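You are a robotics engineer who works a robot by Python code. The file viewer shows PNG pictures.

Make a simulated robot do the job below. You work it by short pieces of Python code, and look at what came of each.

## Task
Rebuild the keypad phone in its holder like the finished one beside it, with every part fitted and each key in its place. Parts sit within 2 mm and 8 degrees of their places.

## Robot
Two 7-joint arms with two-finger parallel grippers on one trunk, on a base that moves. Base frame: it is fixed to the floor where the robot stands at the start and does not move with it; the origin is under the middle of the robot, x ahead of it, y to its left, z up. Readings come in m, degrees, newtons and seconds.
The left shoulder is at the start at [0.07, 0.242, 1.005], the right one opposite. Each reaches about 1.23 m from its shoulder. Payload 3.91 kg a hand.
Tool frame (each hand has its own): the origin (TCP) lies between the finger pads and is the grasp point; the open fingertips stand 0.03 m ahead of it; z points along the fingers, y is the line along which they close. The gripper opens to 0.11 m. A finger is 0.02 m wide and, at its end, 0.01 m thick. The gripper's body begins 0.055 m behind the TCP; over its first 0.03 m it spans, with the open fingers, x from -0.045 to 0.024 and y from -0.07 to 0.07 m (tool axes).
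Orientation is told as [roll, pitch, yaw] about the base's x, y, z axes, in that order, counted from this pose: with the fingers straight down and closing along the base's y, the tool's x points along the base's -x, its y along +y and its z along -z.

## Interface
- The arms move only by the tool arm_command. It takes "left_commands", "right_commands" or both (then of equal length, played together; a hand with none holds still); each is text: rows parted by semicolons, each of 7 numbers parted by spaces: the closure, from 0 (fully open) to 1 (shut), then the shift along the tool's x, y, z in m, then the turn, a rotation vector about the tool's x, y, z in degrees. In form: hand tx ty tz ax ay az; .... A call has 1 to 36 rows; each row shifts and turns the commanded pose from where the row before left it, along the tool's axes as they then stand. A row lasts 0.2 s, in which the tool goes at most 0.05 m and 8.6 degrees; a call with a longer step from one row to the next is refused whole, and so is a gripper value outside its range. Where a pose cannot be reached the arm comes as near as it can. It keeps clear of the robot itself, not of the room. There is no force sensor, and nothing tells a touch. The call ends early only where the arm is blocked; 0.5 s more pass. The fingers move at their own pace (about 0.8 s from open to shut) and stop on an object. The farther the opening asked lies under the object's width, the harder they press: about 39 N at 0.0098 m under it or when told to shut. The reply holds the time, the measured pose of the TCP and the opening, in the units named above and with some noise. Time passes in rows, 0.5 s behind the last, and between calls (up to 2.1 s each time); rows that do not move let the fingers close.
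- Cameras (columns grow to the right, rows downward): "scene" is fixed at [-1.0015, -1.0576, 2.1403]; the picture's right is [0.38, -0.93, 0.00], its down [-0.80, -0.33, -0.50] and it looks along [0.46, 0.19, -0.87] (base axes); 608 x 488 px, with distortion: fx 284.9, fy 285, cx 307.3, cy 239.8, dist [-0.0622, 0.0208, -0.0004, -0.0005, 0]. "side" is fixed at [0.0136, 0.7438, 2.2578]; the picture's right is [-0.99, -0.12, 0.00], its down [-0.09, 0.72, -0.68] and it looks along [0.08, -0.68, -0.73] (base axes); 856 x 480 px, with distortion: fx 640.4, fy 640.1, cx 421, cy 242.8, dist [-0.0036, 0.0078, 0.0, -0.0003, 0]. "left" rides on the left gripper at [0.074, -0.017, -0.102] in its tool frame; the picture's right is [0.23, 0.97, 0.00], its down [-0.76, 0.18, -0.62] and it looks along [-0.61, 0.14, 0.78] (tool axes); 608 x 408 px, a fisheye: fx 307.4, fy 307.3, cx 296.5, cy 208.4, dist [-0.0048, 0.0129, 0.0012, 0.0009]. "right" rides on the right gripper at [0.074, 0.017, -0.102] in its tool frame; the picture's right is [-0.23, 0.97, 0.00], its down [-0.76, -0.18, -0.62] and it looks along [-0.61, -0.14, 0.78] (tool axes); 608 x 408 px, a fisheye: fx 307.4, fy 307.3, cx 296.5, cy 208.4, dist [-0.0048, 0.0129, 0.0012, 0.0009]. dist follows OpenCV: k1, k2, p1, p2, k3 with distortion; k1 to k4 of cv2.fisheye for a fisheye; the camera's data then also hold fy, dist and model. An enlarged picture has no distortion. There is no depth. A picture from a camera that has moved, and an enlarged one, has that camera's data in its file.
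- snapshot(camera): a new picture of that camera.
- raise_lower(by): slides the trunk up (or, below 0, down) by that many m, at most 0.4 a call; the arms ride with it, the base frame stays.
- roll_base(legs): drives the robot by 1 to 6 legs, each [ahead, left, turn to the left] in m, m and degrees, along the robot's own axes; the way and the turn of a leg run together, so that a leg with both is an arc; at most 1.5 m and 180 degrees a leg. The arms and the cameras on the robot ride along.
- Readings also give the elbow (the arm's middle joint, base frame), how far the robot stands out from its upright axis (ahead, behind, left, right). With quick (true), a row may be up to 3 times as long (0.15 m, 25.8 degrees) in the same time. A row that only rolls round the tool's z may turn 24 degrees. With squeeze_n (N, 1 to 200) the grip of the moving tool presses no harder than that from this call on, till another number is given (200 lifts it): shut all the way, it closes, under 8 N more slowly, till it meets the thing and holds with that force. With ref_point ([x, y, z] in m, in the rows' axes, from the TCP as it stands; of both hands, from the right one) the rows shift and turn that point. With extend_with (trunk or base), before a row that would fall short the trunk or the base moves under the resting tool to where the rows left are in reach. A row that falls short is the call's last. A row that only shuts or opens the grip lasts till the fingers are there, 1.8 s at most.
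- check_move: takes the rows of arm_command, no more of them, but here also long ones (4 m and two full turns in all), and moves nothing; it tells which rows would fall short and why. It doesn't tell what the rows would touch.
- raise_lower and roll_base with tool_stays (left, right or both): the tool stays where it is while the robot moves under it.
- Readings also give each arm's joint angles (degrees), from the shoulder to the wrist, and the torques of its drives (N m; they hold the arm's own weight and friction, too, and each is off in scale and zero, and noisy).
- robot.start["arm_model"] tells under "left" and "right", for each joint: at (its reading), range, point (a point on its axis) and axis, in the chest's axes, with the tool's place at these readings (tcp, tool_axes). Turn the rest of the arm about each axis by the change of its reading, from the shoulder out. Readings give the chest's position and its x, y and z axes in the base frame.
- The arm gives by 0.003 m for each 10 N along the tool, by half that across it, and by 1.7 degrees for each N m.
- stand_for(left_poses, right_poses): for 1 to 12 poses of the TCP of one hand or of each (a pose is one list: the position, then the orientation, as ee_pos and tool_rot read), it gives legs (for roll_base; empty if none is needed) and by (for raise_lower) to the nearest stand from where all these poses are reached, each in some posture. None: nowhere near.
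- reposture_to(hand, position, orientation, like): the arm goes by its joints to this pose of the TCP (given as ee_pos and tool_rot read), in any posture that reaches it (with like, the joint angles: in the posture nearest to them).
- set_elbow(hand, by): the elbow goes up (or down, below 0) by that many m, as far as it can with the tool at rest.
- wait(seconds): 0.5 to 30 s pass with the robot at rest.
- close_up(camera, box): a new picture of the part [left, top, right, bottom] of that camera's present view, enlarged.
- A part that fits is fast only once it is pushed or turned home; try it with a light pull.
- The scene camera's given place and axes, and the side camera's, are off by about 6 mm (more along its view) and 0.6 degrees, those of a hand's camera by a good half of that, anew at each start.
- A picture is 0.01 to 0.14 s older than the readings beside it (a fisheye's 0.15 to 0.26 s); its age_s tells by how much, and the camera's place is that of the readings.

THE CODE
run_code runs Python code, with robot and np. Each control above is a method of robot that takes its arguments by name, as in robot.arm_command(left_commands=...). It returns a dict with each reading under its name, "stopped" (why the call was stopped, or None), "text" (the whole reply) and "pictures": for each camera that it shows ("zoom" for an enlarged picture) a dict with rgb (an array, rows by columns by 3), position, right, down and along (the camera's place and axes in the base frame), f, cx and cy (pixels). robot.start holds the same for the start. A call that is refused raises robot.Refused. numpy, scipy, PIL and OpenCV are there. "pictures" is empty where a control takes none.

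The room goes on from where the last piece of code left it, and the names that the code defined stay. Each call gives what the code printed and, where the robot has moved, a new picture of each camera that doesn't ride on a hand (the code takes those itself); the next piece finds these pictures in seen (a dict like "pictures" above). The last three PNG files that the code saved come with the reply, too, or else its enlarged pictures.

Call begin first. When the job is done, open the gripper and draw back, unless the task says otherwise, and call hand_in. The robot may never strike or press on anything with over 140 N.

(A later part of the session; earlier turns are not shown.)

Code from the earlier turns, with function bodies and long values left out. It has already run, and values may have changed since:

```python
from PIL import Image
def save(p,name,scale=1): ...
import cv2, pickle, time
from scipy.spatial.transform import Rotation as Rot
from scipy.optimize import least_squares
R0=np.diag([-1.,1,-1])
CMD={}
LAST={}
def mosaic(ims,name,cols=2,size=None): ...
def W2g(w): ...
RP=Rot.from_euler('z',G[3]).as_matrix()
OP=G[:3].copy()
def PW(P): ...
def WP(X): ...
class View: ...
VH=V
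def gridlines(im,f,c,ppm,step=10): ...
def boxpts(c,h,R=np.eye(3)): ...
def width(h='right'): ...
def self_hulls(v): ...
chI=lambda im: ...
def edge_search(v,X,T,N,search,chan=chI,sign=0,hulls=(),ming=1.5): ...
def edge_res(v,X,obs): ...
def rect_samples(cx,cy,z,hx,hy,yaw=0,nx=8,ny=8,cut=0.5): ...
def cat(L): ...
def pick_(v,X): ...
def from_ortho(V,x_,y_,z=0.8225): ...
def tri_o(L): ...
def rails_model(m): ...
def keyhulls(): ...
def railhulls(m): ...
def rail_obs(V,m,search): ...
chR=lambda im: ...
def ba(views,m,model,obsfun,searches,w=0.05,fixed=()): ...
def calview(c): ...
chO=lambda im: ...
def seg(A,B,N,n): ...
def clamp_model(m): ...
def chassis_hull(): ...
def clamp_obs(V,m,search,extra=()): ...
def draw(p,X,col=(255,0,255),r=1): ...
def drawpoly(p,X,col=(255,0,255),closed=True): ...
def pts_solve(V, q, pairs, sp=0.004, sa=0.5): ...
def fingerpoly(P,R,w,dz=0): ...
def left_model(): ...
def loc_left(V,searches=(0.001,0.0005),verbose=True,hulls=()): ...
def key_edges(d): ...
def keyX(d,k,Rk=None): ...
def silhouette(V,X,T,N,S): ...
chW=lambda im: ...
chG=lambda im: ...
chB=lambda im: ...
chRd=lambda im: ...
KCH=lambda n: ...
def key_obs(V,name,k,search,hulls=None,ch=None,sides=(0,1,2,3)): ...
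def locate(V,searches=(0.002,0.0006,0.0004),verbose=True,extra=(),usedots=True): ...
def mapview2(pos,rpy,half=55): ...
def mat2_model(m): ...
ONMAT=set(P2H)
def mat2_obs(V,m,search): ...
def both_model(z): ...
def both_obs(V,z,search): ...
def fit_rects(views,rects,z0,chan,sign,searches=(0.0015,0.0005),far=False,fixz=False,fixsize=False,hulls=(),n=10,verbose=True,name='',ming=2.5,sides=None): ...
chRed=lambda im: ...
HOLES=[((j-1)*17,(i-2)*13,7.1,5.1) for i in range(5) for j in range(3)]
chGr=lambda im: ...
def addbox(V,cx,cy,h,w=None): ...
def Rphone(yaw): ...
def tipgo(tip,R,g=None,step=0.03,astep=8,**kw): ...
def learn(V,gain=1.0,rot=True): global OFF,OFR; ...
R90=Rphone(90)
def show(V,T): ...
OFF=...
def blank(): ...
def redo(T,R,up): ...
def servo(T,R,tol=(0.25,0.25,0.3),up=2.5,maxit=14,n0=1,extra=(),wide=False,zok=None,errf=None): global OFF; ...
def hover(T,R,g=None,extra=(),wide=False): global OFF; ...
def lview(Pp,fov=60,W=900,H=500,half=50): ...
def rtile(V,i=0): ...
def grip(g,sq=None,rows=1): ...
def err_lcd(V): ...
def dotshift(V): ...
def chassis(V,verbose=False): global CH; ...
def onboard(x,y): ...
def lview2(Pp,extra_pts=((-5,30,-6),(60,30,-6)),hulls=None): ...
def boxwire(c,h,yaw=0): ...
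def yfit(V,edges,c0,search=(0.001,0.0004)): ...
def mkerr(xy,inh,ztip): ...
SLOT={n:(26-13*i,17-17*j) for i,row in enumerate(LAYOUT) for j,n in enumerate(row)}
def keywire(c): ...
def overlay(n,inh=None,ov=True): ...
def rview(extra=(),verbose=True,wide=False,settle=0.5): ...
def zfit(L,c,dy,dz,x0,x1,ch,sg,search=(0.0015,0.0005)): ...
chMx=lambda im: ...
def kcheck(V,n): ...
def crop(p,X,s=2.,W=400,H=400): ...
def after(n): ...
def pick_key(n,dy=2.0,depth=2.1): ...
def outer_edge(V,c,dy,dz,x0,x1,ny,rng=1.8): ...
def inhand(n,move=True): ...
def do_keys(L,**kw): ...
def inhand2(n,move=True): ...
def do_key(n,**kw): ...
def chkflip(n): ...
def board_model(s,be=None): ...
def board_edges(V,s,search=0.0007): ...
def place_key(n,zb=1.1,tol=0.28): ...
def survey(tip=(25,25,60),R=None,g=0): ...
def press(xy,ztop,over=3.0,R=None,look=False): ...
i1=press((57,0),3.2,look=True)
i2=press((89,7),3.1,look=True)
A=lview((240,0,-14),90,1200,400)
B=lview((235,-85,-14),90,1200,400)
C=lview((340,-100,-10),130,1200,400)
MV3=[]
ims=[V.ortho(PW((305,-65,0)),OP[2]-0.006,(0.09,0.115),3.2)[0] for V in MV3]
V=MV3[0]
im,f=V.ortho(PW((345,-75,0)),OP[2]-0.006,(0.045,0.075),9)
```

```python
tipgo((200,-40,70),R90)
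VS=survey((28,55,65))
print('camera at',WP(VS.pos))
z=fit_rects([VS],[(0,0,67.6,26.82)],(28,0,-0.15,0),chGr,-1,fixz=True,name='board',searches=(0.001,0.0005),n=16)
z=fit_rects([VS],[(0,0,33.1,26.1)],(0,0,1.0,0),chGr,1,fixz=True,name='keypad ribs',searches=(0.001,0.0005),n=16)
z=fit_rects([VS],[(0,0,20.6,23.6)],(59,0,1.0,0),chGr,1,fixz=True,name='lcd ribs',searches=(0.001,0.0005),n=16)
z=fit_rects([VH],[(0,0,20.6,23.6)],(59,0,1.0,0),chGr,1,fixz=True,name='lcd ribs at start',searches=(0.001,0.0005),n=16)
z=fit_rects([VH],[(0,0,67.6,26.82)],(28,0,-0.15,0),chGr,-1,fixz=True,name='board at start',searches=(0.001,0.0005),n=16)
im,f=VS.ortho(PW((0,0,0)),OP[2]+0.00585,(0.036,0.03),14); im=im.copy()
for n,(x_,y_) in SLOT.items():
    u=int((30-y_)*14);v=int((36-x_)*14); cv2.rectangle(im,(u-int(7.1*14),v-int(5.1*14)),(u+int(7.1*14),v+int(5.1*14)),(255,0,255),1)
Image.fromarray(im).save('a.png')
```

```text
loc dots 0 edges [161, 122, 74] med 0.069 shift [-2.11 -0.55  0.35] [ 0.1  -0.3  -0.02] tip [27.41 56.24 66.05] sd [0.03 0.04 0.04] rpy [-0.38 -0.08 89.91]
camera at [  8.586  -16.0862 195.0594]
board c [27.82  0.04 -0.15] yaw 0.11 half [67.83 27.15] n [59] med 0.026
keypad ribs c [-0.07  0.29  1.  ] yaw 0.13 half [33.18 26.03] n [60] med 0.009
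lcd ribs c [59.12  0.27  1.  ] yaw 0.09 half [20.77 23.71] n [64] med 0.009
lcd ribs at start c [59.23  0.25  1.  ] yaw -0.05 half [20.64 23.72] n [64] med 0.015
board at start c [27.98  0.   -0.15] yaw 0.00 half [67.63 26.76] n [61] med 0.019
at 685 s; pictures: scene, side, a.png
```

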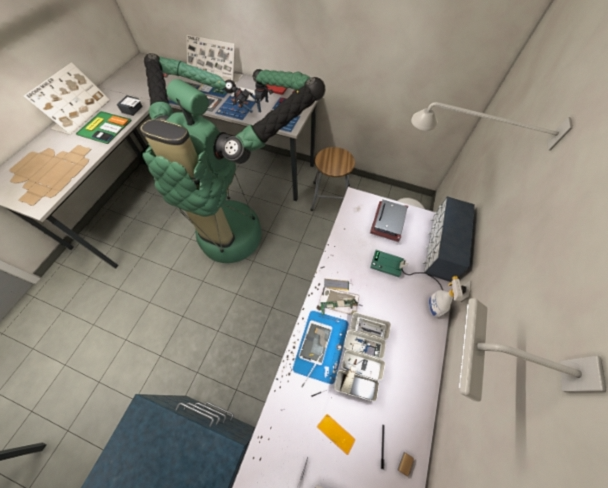

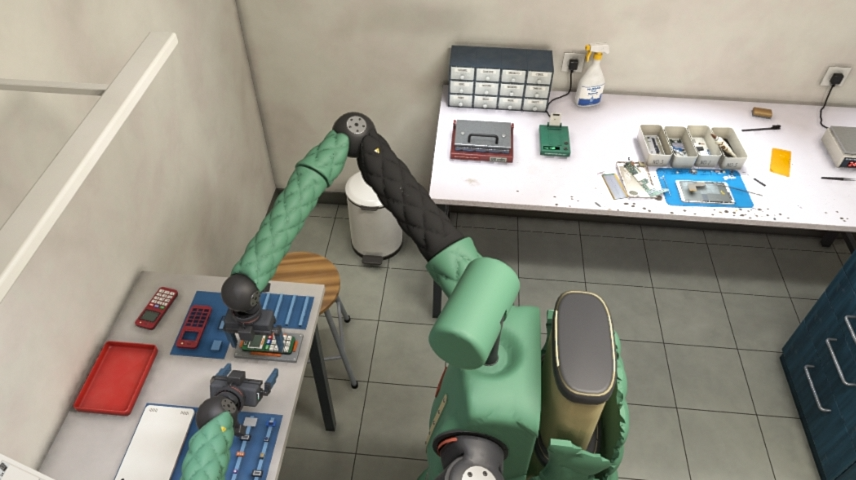

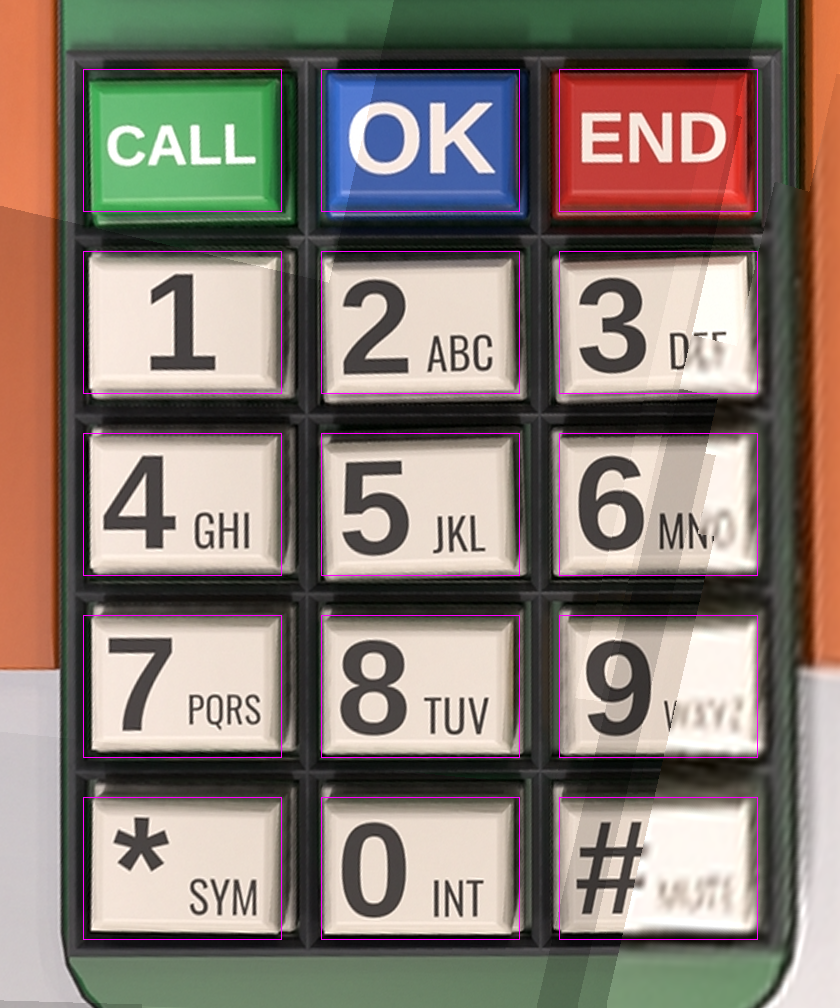

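```python
CH=np.array([-0.1,0.08,np.radians(0.11)])
TC=np.array([248.1,-40,-12.6])
tipgo((248,-40,50),R90,g=W2g(0.068))
hover(TC+[0,0,12],R90,wide=True)
V=servo(TC,R90,tol=(0.45,0.8,0.4),wide=True); V0c=V
a=lview(TC,110,1200,400)
grip(1.0,15); V1=rview(wide=True); V1c=V1; addbox(V1,298,100,70); print(V1.r['right_width'])
z1=fit_rects([V1],[(a_,b_,7.05,5.07) for a_,b_,_,_ in HOLES],(247.98,-67.93,-7.94,0),chI,1,n=4,fixsize=True,name='gripped')
tipgo(TC+[0,0,4],R90,step=0.002); tipgo(TC+[0,0,20],R90,step=0.005); ONMAT.discard('cover')
V2=rview(wide=True,extra=[]); addbox(V2,298,100,70); print(V2.r['right_width'])
z2=fit_rects([V2],[(a_,b_,7.05,5.07) for a_,b_,_,_ in HOLES],(*(z1[:3]+V2.tip-V1.tip),0),chI,0,n=4,fixsize=True,name='lifted'); print(z1[:3]-V1.tip,z2[:3]-V2.tip)
b=lview(TC+[0,0,12],110,1200,400)
mosaic([a,b],'a.png',1); save(V2.t(4),'b.png',1.5)
```

```text
hover err [-0.67  0.12 -1.36] med 0.04 sd 0.03
  try 0 err [ 0.51 -0.22 -0.59] med 0.04 sd 0.04 rpy [ 0.48 -0.1  90.11]
  try 1 err [-0.08  0.26  0.62] med 0.04 sd 0.03 rpy [ 0.49 -0.09 90.11]
  try 2 err [-0.28  0.13  0.53] med 0.04 sd 0.04 rpy [ 0.49 -0.09 90.12]
  try 3 err [-0.58  0.1   0.47] med 0.04 sd 0.04 rpy [ 0.48 -0.09 90.12]
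  try 4 err [0.11 0.39 0.44] med 0.03 sd 0.03 rpy [ 0.48 -0.09 90.11]
  try 5 err [-0.07  0.38  0.3 ] med 0.04 sd 0.03 rpy [ 0.47 -0.09 90.11]
  width 0.0575
loc dots 0 edges [16, 18, 98] med 0.035 shift [ 0.55  1.68 -1.26] [ 0.09  0.35 -0.08] tip [248.24 -39.24 -12.48] sd [0.02 0.03 0.03] rpy [ 0.33 -0.01 90.1 ]
0.0575
gripped c [248.37 -67.39  -8.21] yaw -0.01 half [7.05 5.07] n [236] med 0.018
loc dots 0 edges [48, 25, 98] med 0.042 shift [ 1.19  0.5  -0.5 ] [ 0.17  0.06 -0.22] tip [247.98 -39.97   7.51] sd [0.02 0.02 0.04] rpy [ 0.   -0.11 90.03]
0.0575
lifted c [248.03 -68.16  11.83] yaw -0.04 half [7.05 5.07] n [226] med 0.021
[  0.1342 -28.1538   4.2658] [  0.0516 -28.1923   4.3166]
at 703 s; pictures: scene, side, a.png, b.png
```

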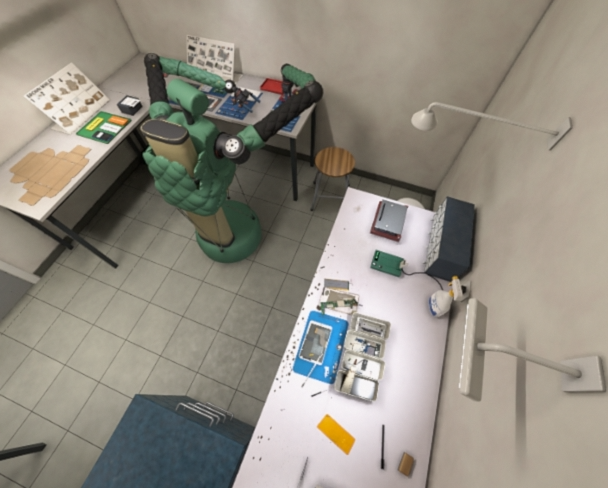

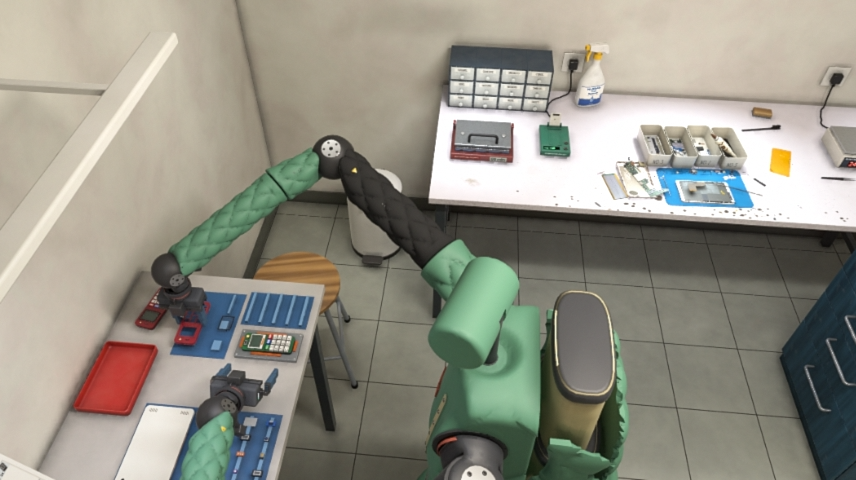

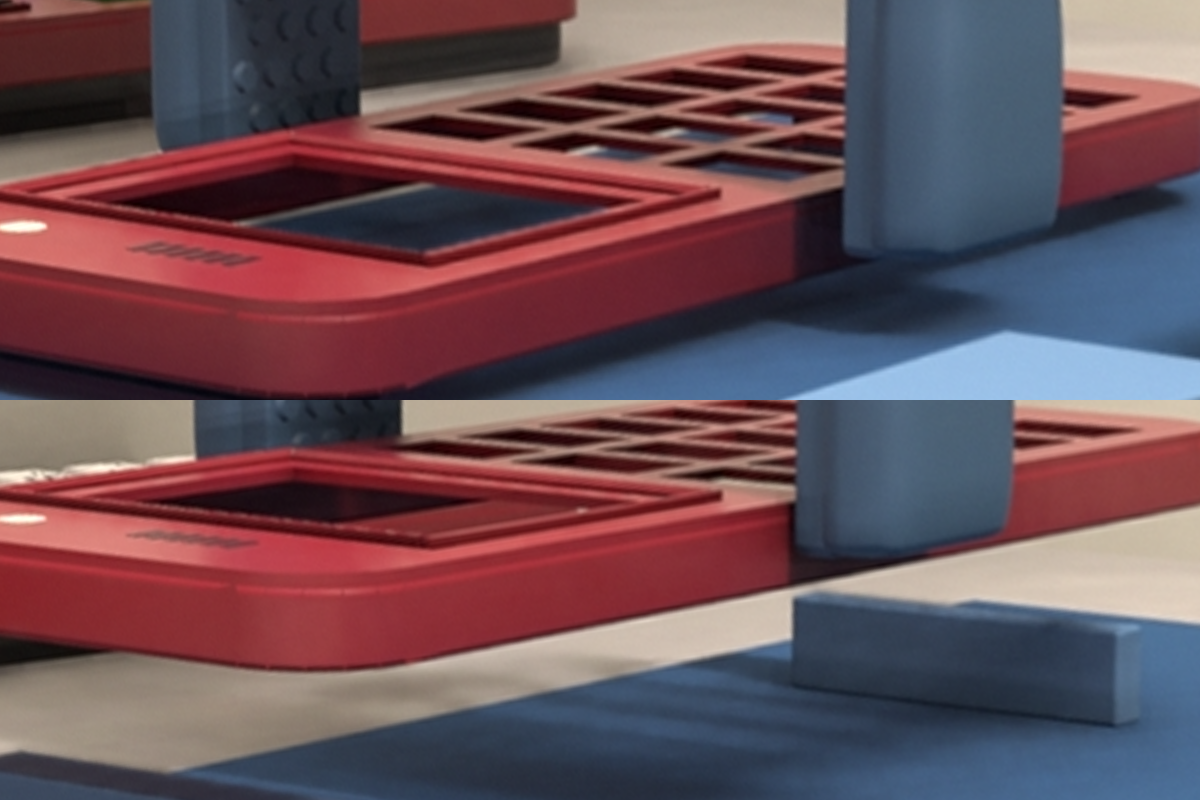

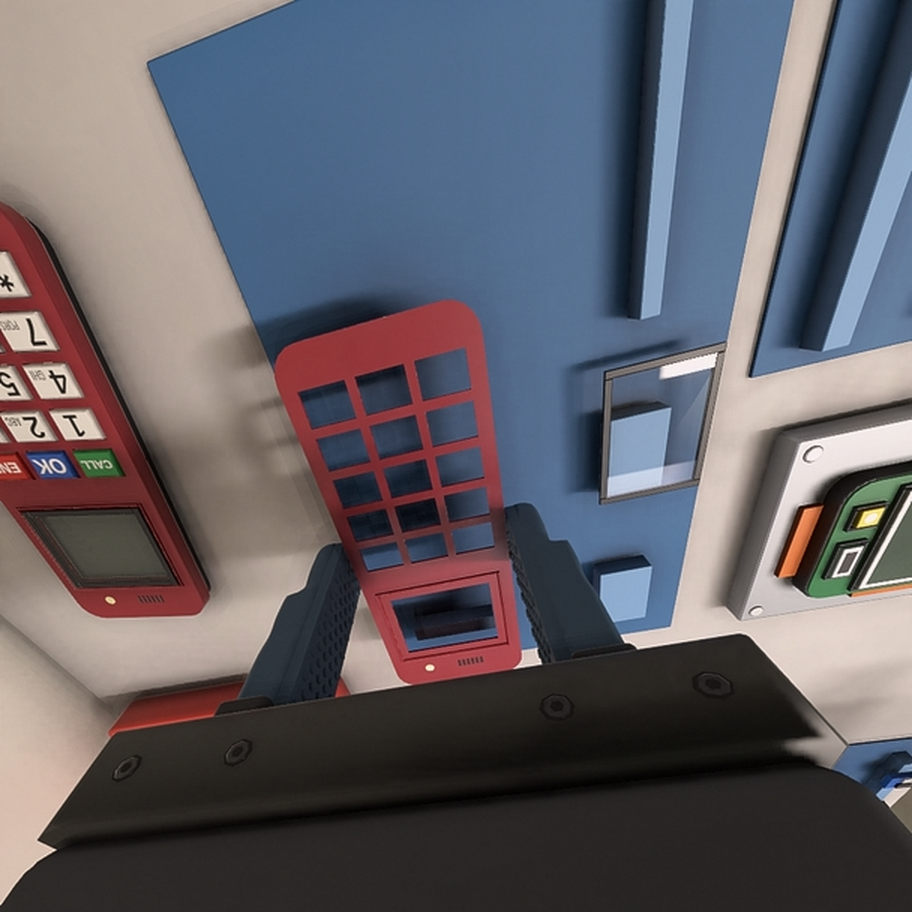

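```python
def local_rects(rects,n):
    X=[];T=[];N=[]
    for cx,cy,hx,hy in rects:
        for sg in(-1,1):
            for a in np.linspace(-0.7,0.7,n):
                X.append([cx+sg*hx,cy+a*hy,0]);T.append([0,1,0]);N.append([sg,0,0])
                X.append([cx+a*hx,cy+sg*hy,0]);T.append([1,0,0]);N.append([0,sg,0])
    return np.array(X,float),np.array(T,float),np.array(N,float)
CL=[np.concatenate(a) for a in zip(local_rects([((i-2)*13,(j-1)*17,5.07,7.05) for i in range(5) for j in range(3)],4),local_rects([(61.05,0,14.94,20.03)],14))]
chRed2=lambda im: np.log((im[...,0]+12)/(0.5*(im[...,1]+im[...,2])+12))*100
def fit_cover(V,c,Rc,searches=(0.001,0.0004),near=True):
    for s_ in searches:
        X=PW(CL[0]@Rc.T+c); T=CL[1]@Rc.T@RP.T; N=CL[2]@Rc.T@RP.T
        use=np.where(((V.pos-X)*N).sum(1)>0)[0] if near else np.arange(len(X))
        o=edge_search(V,X[use],T[use],N[use],s_,chRed2 if near else chI,1 if near else 0,self_hulls(V),ming=3); o[:,0]=use[o[:,0].astype(int)]
        f=lambda v: np.r_[edge_res(V,PW(CL[0]@(Rot.from_rotvec(v[3:]/100).as_matrix()@Rc).T+c+v[:3]),o)/0.04,v*0.3]
        r=least_squares(f,np.zeros(6),loss='cauchy'); c=c+r.x[:3]; Rc=Rot.from_rotvec(r.x[3:]/100).as_matrix()@Rc
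    return c,Rc,len(o),np.median(np.abs(r.fun[:-6]))*0.04
Rz90=Rot.from_euler('z',90,degrees=True).as_matrix()
for V in (V1c,V2):
    for near in(True,False):
        c,Rc,n_,md=fit_cover(V,V.tip+[0.05,-28.2,4.3],Rz90,near=near); Rt=RP.T@V.Rt
        cin=Rt.T@(c-V.tip); Rin=Rt.T@Rc
        print(near,c,np.degrees(Rot.from_matrix(Rc@Rz90.T).as_rotvec()),n_,round(md,3),'in tool',cin,np.degrees(Rot.from_matrix(R0@Rin).as_rotvec()))
CIN,RIN=cin,Rin
R00=Rphone(0)
def cover_hull(V0=None):
    p,Rc=CMD['right']; tip=WP(p-OFF+Rc@[0,0,0.03]); Rt=RP.T@Rc
    return [PW(boxpts([28,0,-4],[72,31,5])@(Rt@RIN).T+tip+Rt@CIN)]
tipgo((248,-40,45),R90,step=0.01); tipgo((150,-20,45),R00,step=0.02,astep=6); tipgo((28,0,45),R00,step=0.02)
print(LAST['right_joint angles'],LAST['right_width'])
tipgo((28,0,14),R00,step=0.01)
V=View('right',0.6); addbox(V,304,130,130,230); save(V.t(0),'b.png',1.5)
save(lview((28,0,5),170,1300,450,half=100),'a.png')
```

```text
True [248.3805 -67.3928  -8.0243] [-0.3623 -0.0204 -0.1346] 114 0.036 in tool [28.1537 -0.0651 -4.4583] [-0.3495  0.3673 -0.2399]
False [248.3646 -67.4244  -8.095 ] [-0.2627  0.0824 -0.0132] 289 0.024 in tool [28.1853 -0.0496 -4.3875] [-0.2468  0.2679 -0.1181]
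True [248.0821 -68.0971  11.6632] [ 0.0601 -0.2023 -0.0161] 114 0.016 in tool [28.1195 -0.086  -4.2042] [-0.2039  0.0497 -0.0471]
False [248.0259 -68.1797  11.8905] [-0.1549 -0.3597 -0.1151] 272 0.025 in tool [28.2016 -0.0298 -4.4318] [-0.3614  0.2647 -0.1461]
[-44.1, 139.9, 45.0, 122.9, 113.9, -64.0, 61.5] 0.0575
at 712 s; pictures: scene, side, b.png, a.png
```

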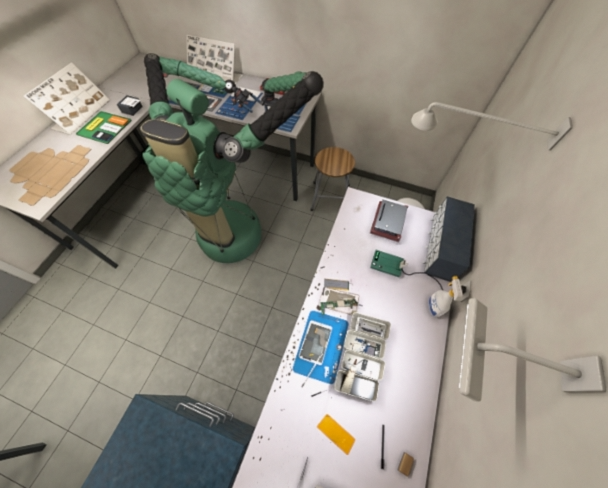

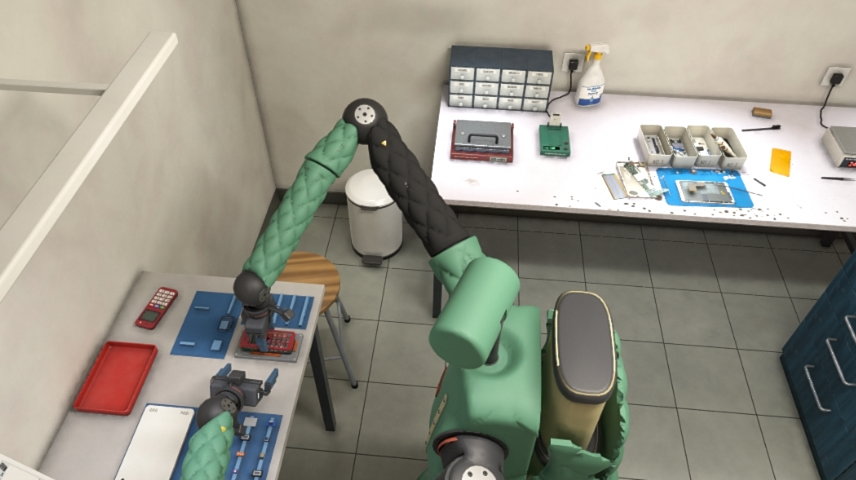

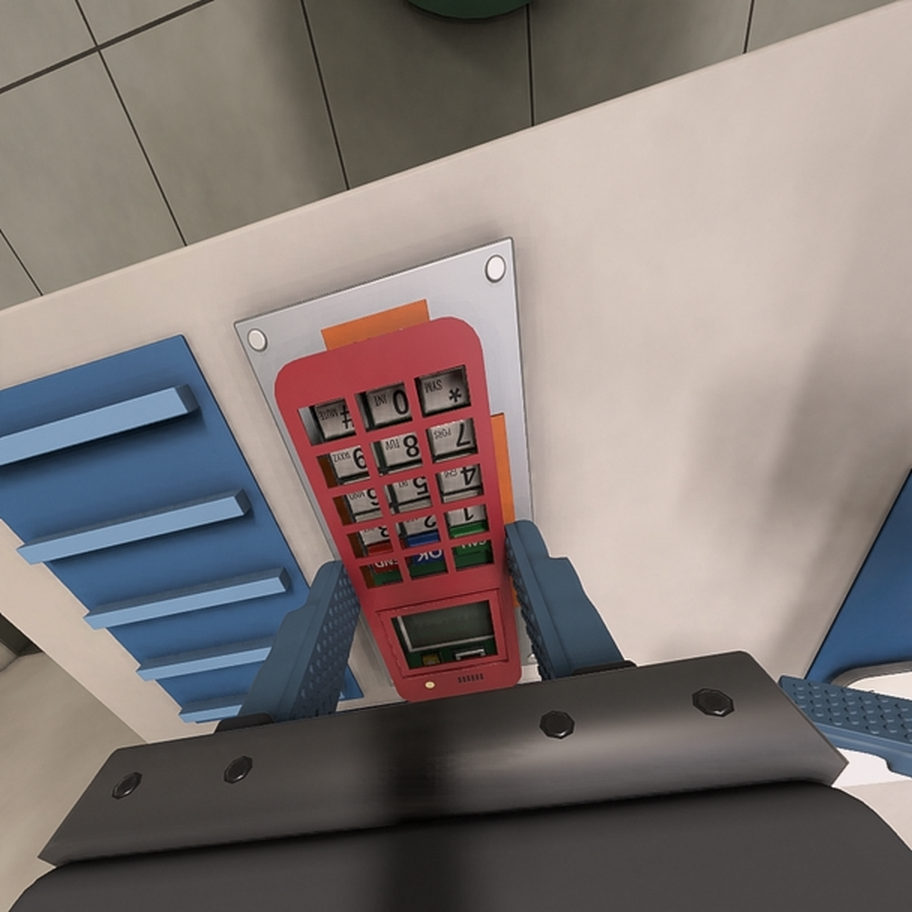

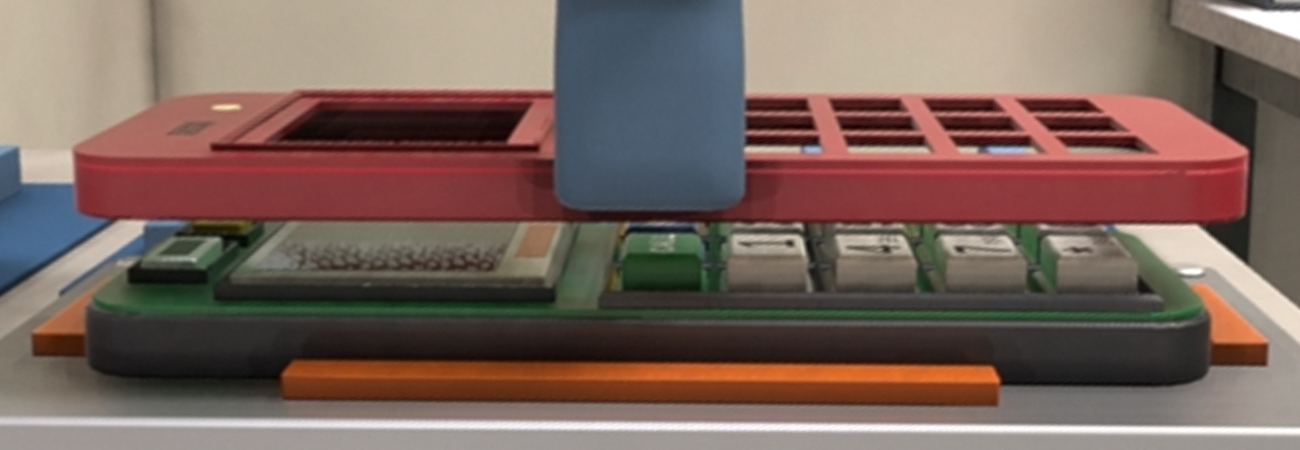

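```python
CIN=np.array([28.17,-0.05,-4.35]); RIN=R0@Rot.from_rotvec(np.radians([-0.28,0.25,-0.13])).as_matrix()
def cview():
    V=View('right',0.5); addbox(V,298,150,50); addbox(V,298,85,60); addbox(V,165,170,85); addbox(V,370,110,60); addbox(V,304,140,140,230)
    locate(V,verbose=False,extra=cover_hull(),usedots=False)
    Rt=RP.T@V.Rt; V.cc=V.tip+Rt@CIN; V.cR=Rt@RIN
    V.crot=np.degrees(Rot.from_matrix(V.cR).as_rotvec()); V.cmid=V.cc+V.cR@[28,0,0]; return V
DR=np.zeros(3)
def Rcov(): return RP@Rot.from_rotvec(np.radians(DR)).as_matrix()@Rot.from_euler('z',CH[2]).as_matrix()@RIN.T
def cov_go(ztop,wig=0,step=0.004,hold=0):
    R=Rcov(); tip=np.r_[onboard(0,0),ztop]-Rot.from_euler('z',CH[2]).as_matrix()@RIN.T@CIN
    if wig: R=Rot.from_euler('z',wig,degrees=True).as_matrix()@R
    return tipgo(tip,R,step=step,hold=hold)
def cov_err(V,ztop): return np.r_[V.cmid[:2]-onboard(28,0),V.cmid[2]-ztop],V.crot-[0,0,np.degrees(CH[2])]
for k in range(5):
    cov_go(16,wig=-0.8); cov_go(13); V=cview(); e,er=cov_err(V,13)
    print('err',np.round(e,2),'rot',np.round(er,2),'med %.2f sd %.2f'%(V.med,V.sd.max()),'DR',np.round(DR,2))
    OFF=OFF-RP@e/1000/min(k+1,3); DR[2]-=er[2]*0.8; DR[:2]-=er[:2]*0.5*(k<2)
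c,Rc,n_,md=fit_cover(V,V.cc,V.cR,near=True); print(c-V.cc,np.degrees(Rot.from_matrix(Rc).as_rotvec())-V.crot,n_,md)
blank()
```

```text
err [-0.79 -0.51  0.18] rot [-0.03 -0.06 -0.12] med 0.02 sd 0.04 DR [0. 0. 0.]
err [0.31 0.13 0.25] rot [-0.01  0.05 -0.13] med 0.03 sd 0.04 DR [0.01 0.03 0.1 ]
err [-0.15 -0.32 -0.19] rot [ 0.19 -0.24  0.21] med 0.03 sd 0.04 DR [0.02 0.   0.2 ]
err [0.09 0.68 0.18] rot [ 0.23 -0.11  0.03] med 0.03 sd 0.04 DR [0.02 0.   0.03]
err [ 0.2  -0.39  0.32] rot [0.24 0.02 0.02] med 0.03 sd 0.04 DR [0.02 0.   0.01]
[ 0.1385 -0.1125 -0.3212] [-0.3731 -0.3957  0.0514] 112 0.04865534696840916
at 720 s; pictures: scene, side, z.png
```

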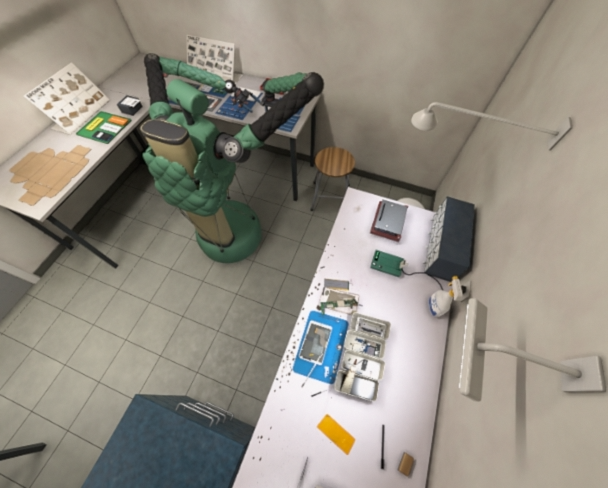

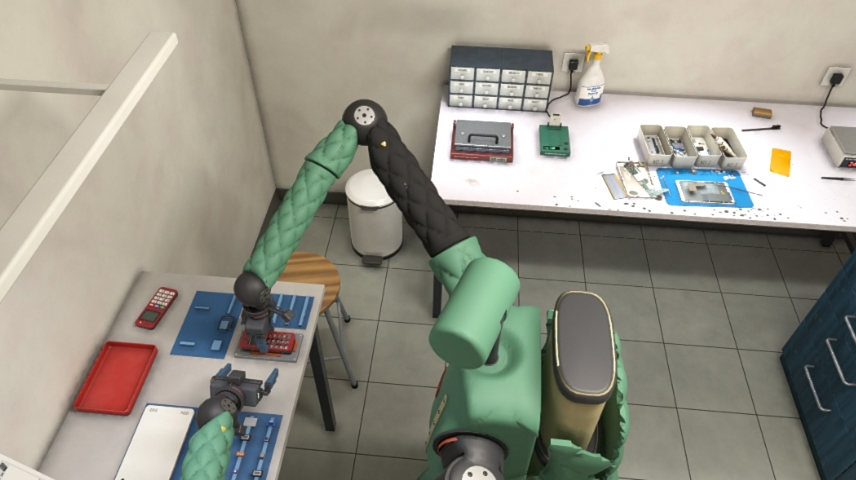

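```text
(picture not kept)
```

```python
for k in range(12):
    if k: cov_go(10.5)
    cov_go(8.2,step=0.002); V=cview(); e,er=cov_err(V,8.2)
    print('err',np.round(e,2),'rot',np.round(er,2),'med %.2f sd %.2f'%(V.med,V.sd.max()))
    OFF=OFF-RP@e/1000/4
    if np.abs(e[:2]).max()<0.25 and abs(er[2])<0.15: break
save(lview((28,0,3),170,1300,400,half=100),'a.png')
im,f=V.ortho(PW((0,0,0)),OP[2]+0.0058,(0.045,0.035),10); Image.fromarray(im).save('b.png')
```

```text
err [-0.29 -0.24  0.75] rot [0.26 0.02 0.02] med 0.02 sd 0.04
err [0.1  0.19 0.26] rot [0.26 0.01 0.02] med 0.02 sd 0.03
at 723 s; pictures: scene, side, a.png, b.png
```

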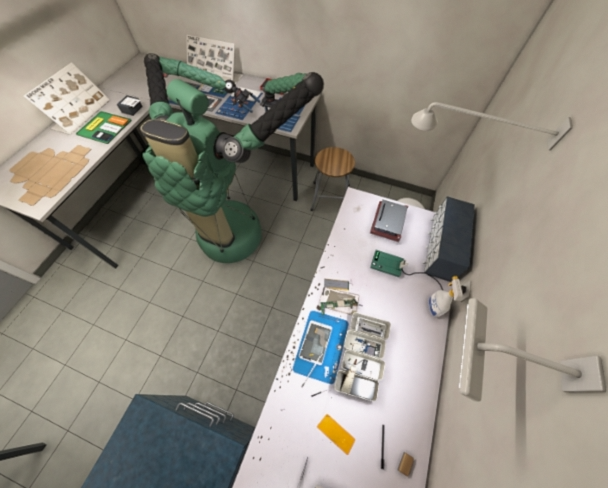

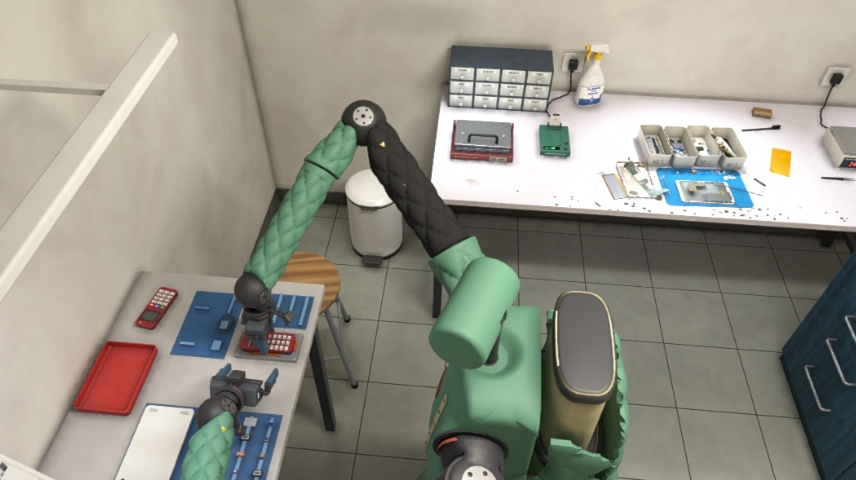

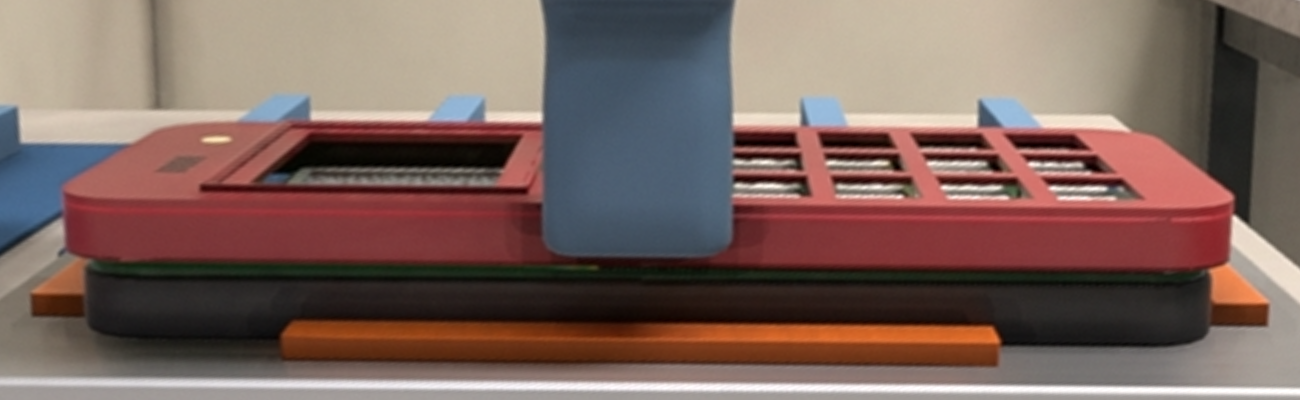

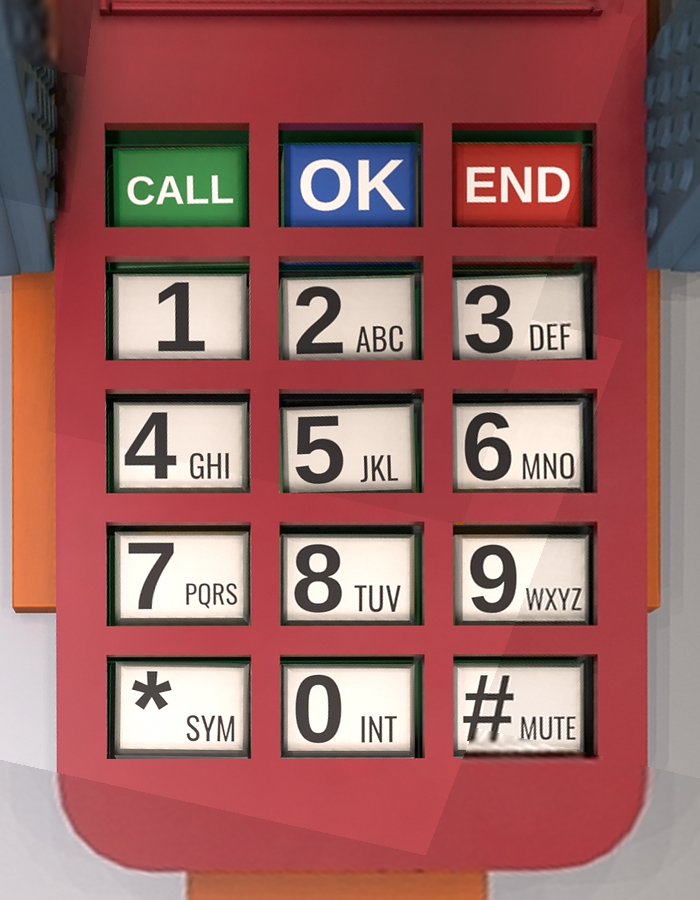

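```python
ims=[]
for zt in (6.0,4.2):
    cov_go(zt,step=0.0006); V=cview(); e,er=cov_err(V,zt)
    print(zt,'err',np.round(e,2),'rot',np.round(er,2),'med %.2f sd %.2f'%(V.med,V.sd.max()),V.r['right_width'])
    ims.append(lview((28,0,3),170,1300,330,half=100))
    if e[2]>1.0: break
mosaic(ims,'a.png',1)
im,f=V.ortho(PW((0,0,0)),OP[2]+0.0058,(0.045,0.035),10); Image.fromarray(im).save('b.png')
```

```text
6.0 err [0.76 0.15 0.88] rot [0.25 0.16 0.01] med 0.03 sd 0.03 0.0575
4.2 err [0.72 0.02 2.43] rot [0.27 0.23 0.01] med 0.03 sd 0.04 0.0575
at 726 s; pictures: scene, side, a.png, b.png
```

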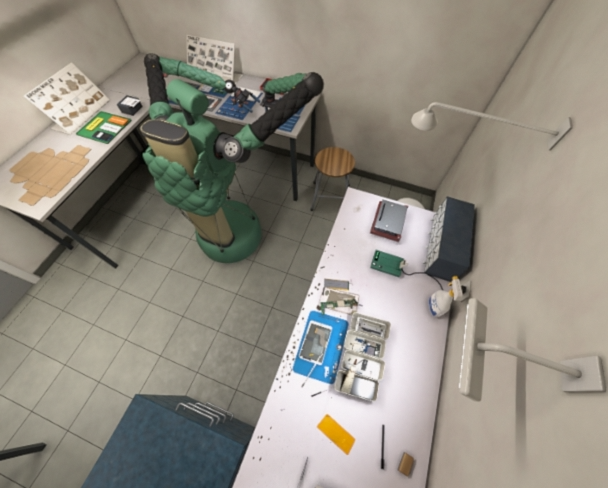

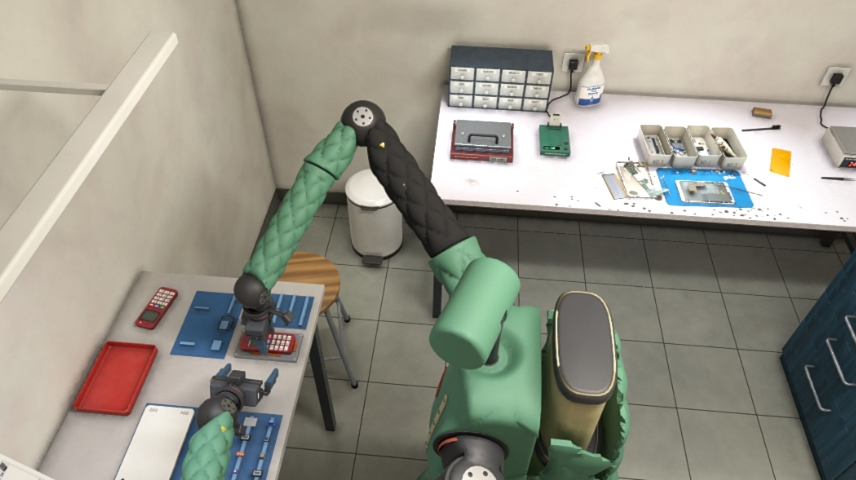

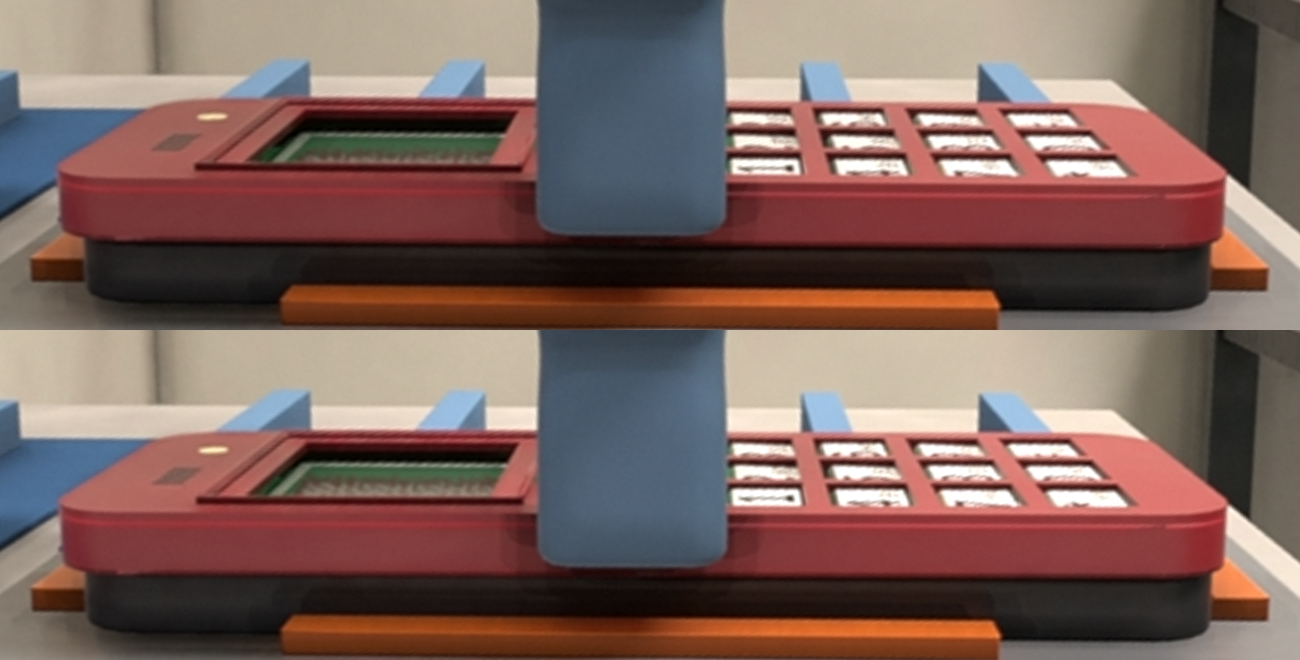

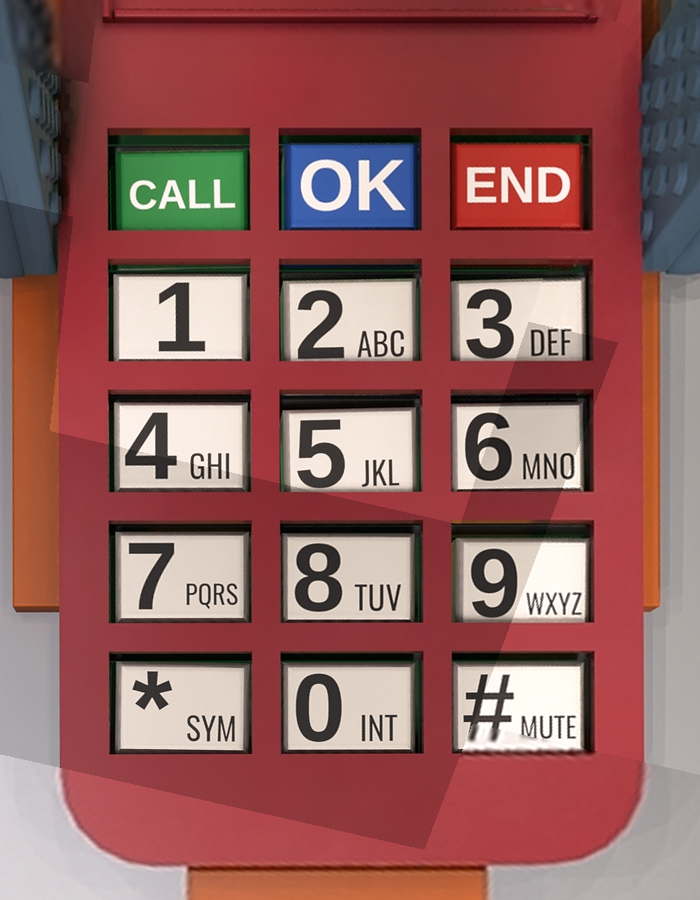

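```python
OFF=OFF-RP@np.array([0.2,0,0])/1000
cov_go(9.0,step=0.001); V=cview(); e,er=cov_err(V,9.0)
print('err',np.round(e,2),'rot',np.round(er,2),'med %.2f sd %.2f'%(V.med,V.sd.max()),V.r['right_width'])
c,Rc,n_,md=fit_cover(V,V.cc,V.cR,near=True); print(c-V.cc,np.degrees(Rot.from_matrix(Rc).as_rotvec())-V.crot,n_,md)
save(lview((28,0,3),170,1300,330,half=100),'a.png')
im,f=V.ortho(PW((0,0,0)),OP[2]+0.0058,(0.045,0.035),10); Image.fromarray(im).save('b.png')
```

```text
err [0.22 0.26 0.03] rot [0.26 0.01 0.02] med 0.02 sd 0.04 0.0575
[ 0.0922 -0.0761 -0.072 ] [-0.3445 -0.0413 -0.1074] 112 0.033495388568869446
at 727 s; pictures: scene, side, a.png, b.png
```

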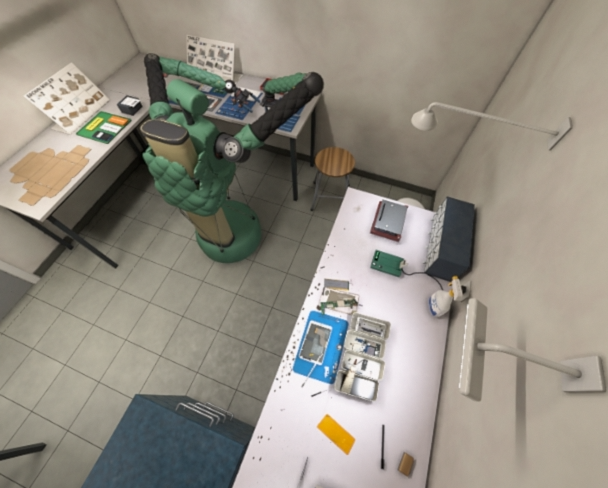

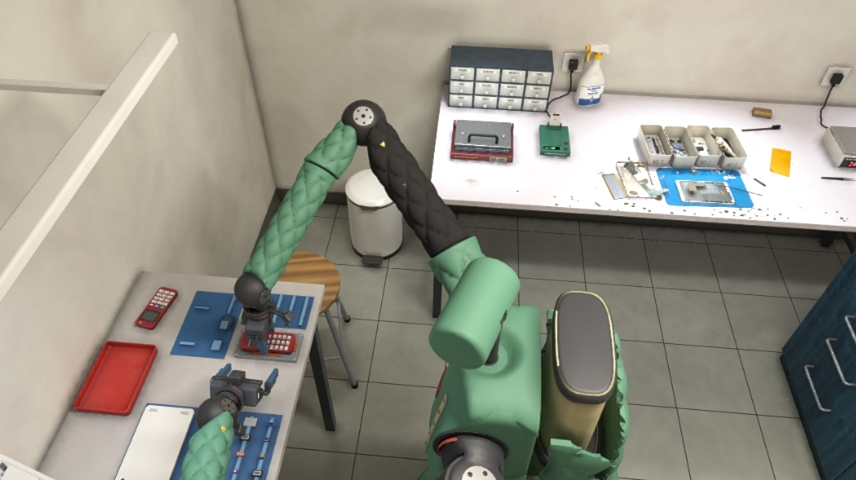

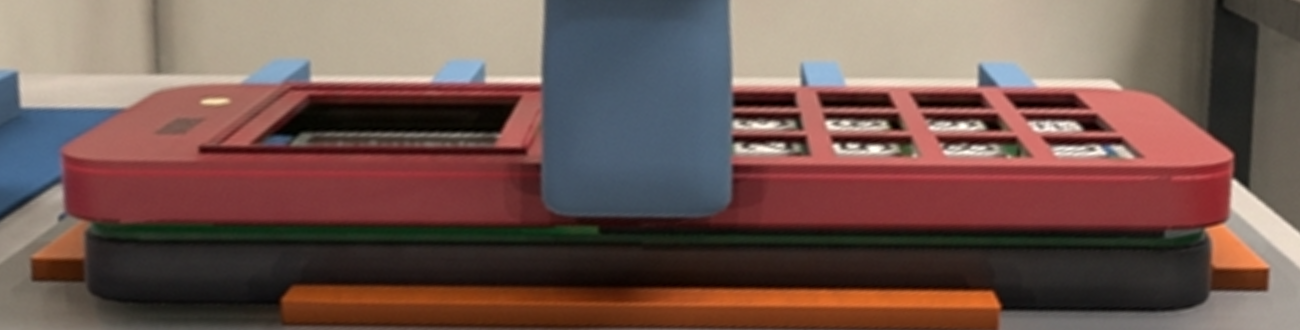

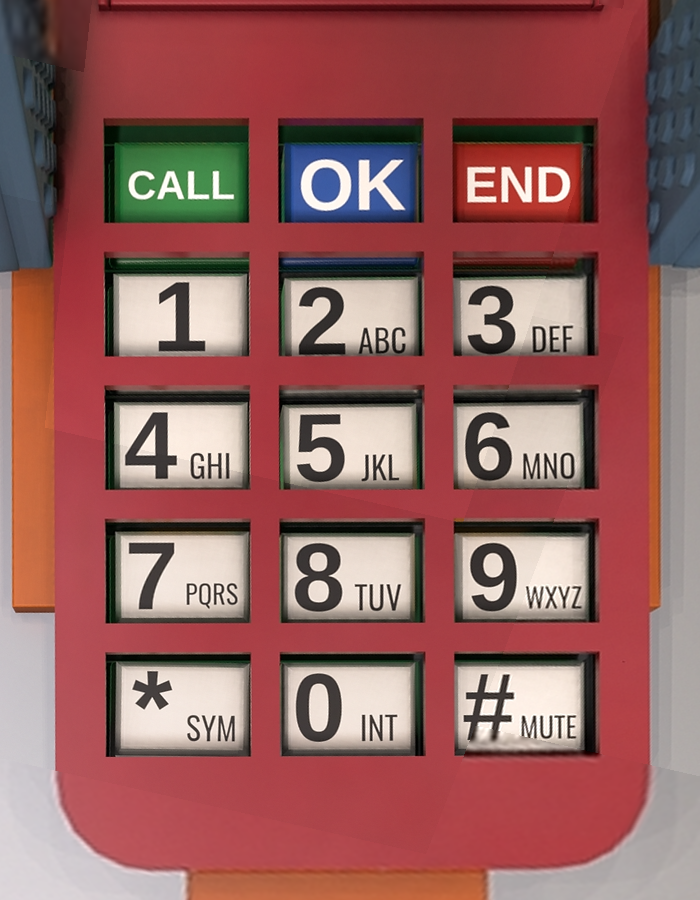

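```python
CH[:2]=[-0.2,-0.02]
passed=False
for k in range(10):
    if k: cov_go(8.3,step=0.002)
    cov_go(5.8,step=0.001); V=cview(); e,er=cov_err(V,5.8)
    c,Rc,n_,md=fit_cover(V,V.cc,V.cR,near=False,searches=(0.0005,0.0003))
    print('err',np.round(e,2),'rot',np.round(er,2),'z %.2f'%V.cmid[2],'direct',np.round(c,2),'med %.2f'%V.med)
    OFF=OFF-RP@np.r_[e[:2],0]/1000/3
    if V.cmid[2]<6.25: passed=True; break
print(passed)
save(lview((28,0,3),170,1300,330,half=100),'a.png')
im,f=V.ortho(PW((0,0,0)),OP[2]+0.0058,(0.045,0.035),10); Image.fromarray(im).save('b.png')
```

```text
err [0.79 0.22 0.21] rot [0.26 0.02 0.03] z 6.01 direct [0.87 0.11 5.89] med 0.02
True
at 729 s; pictures: scene, side, a.png, b.png
```

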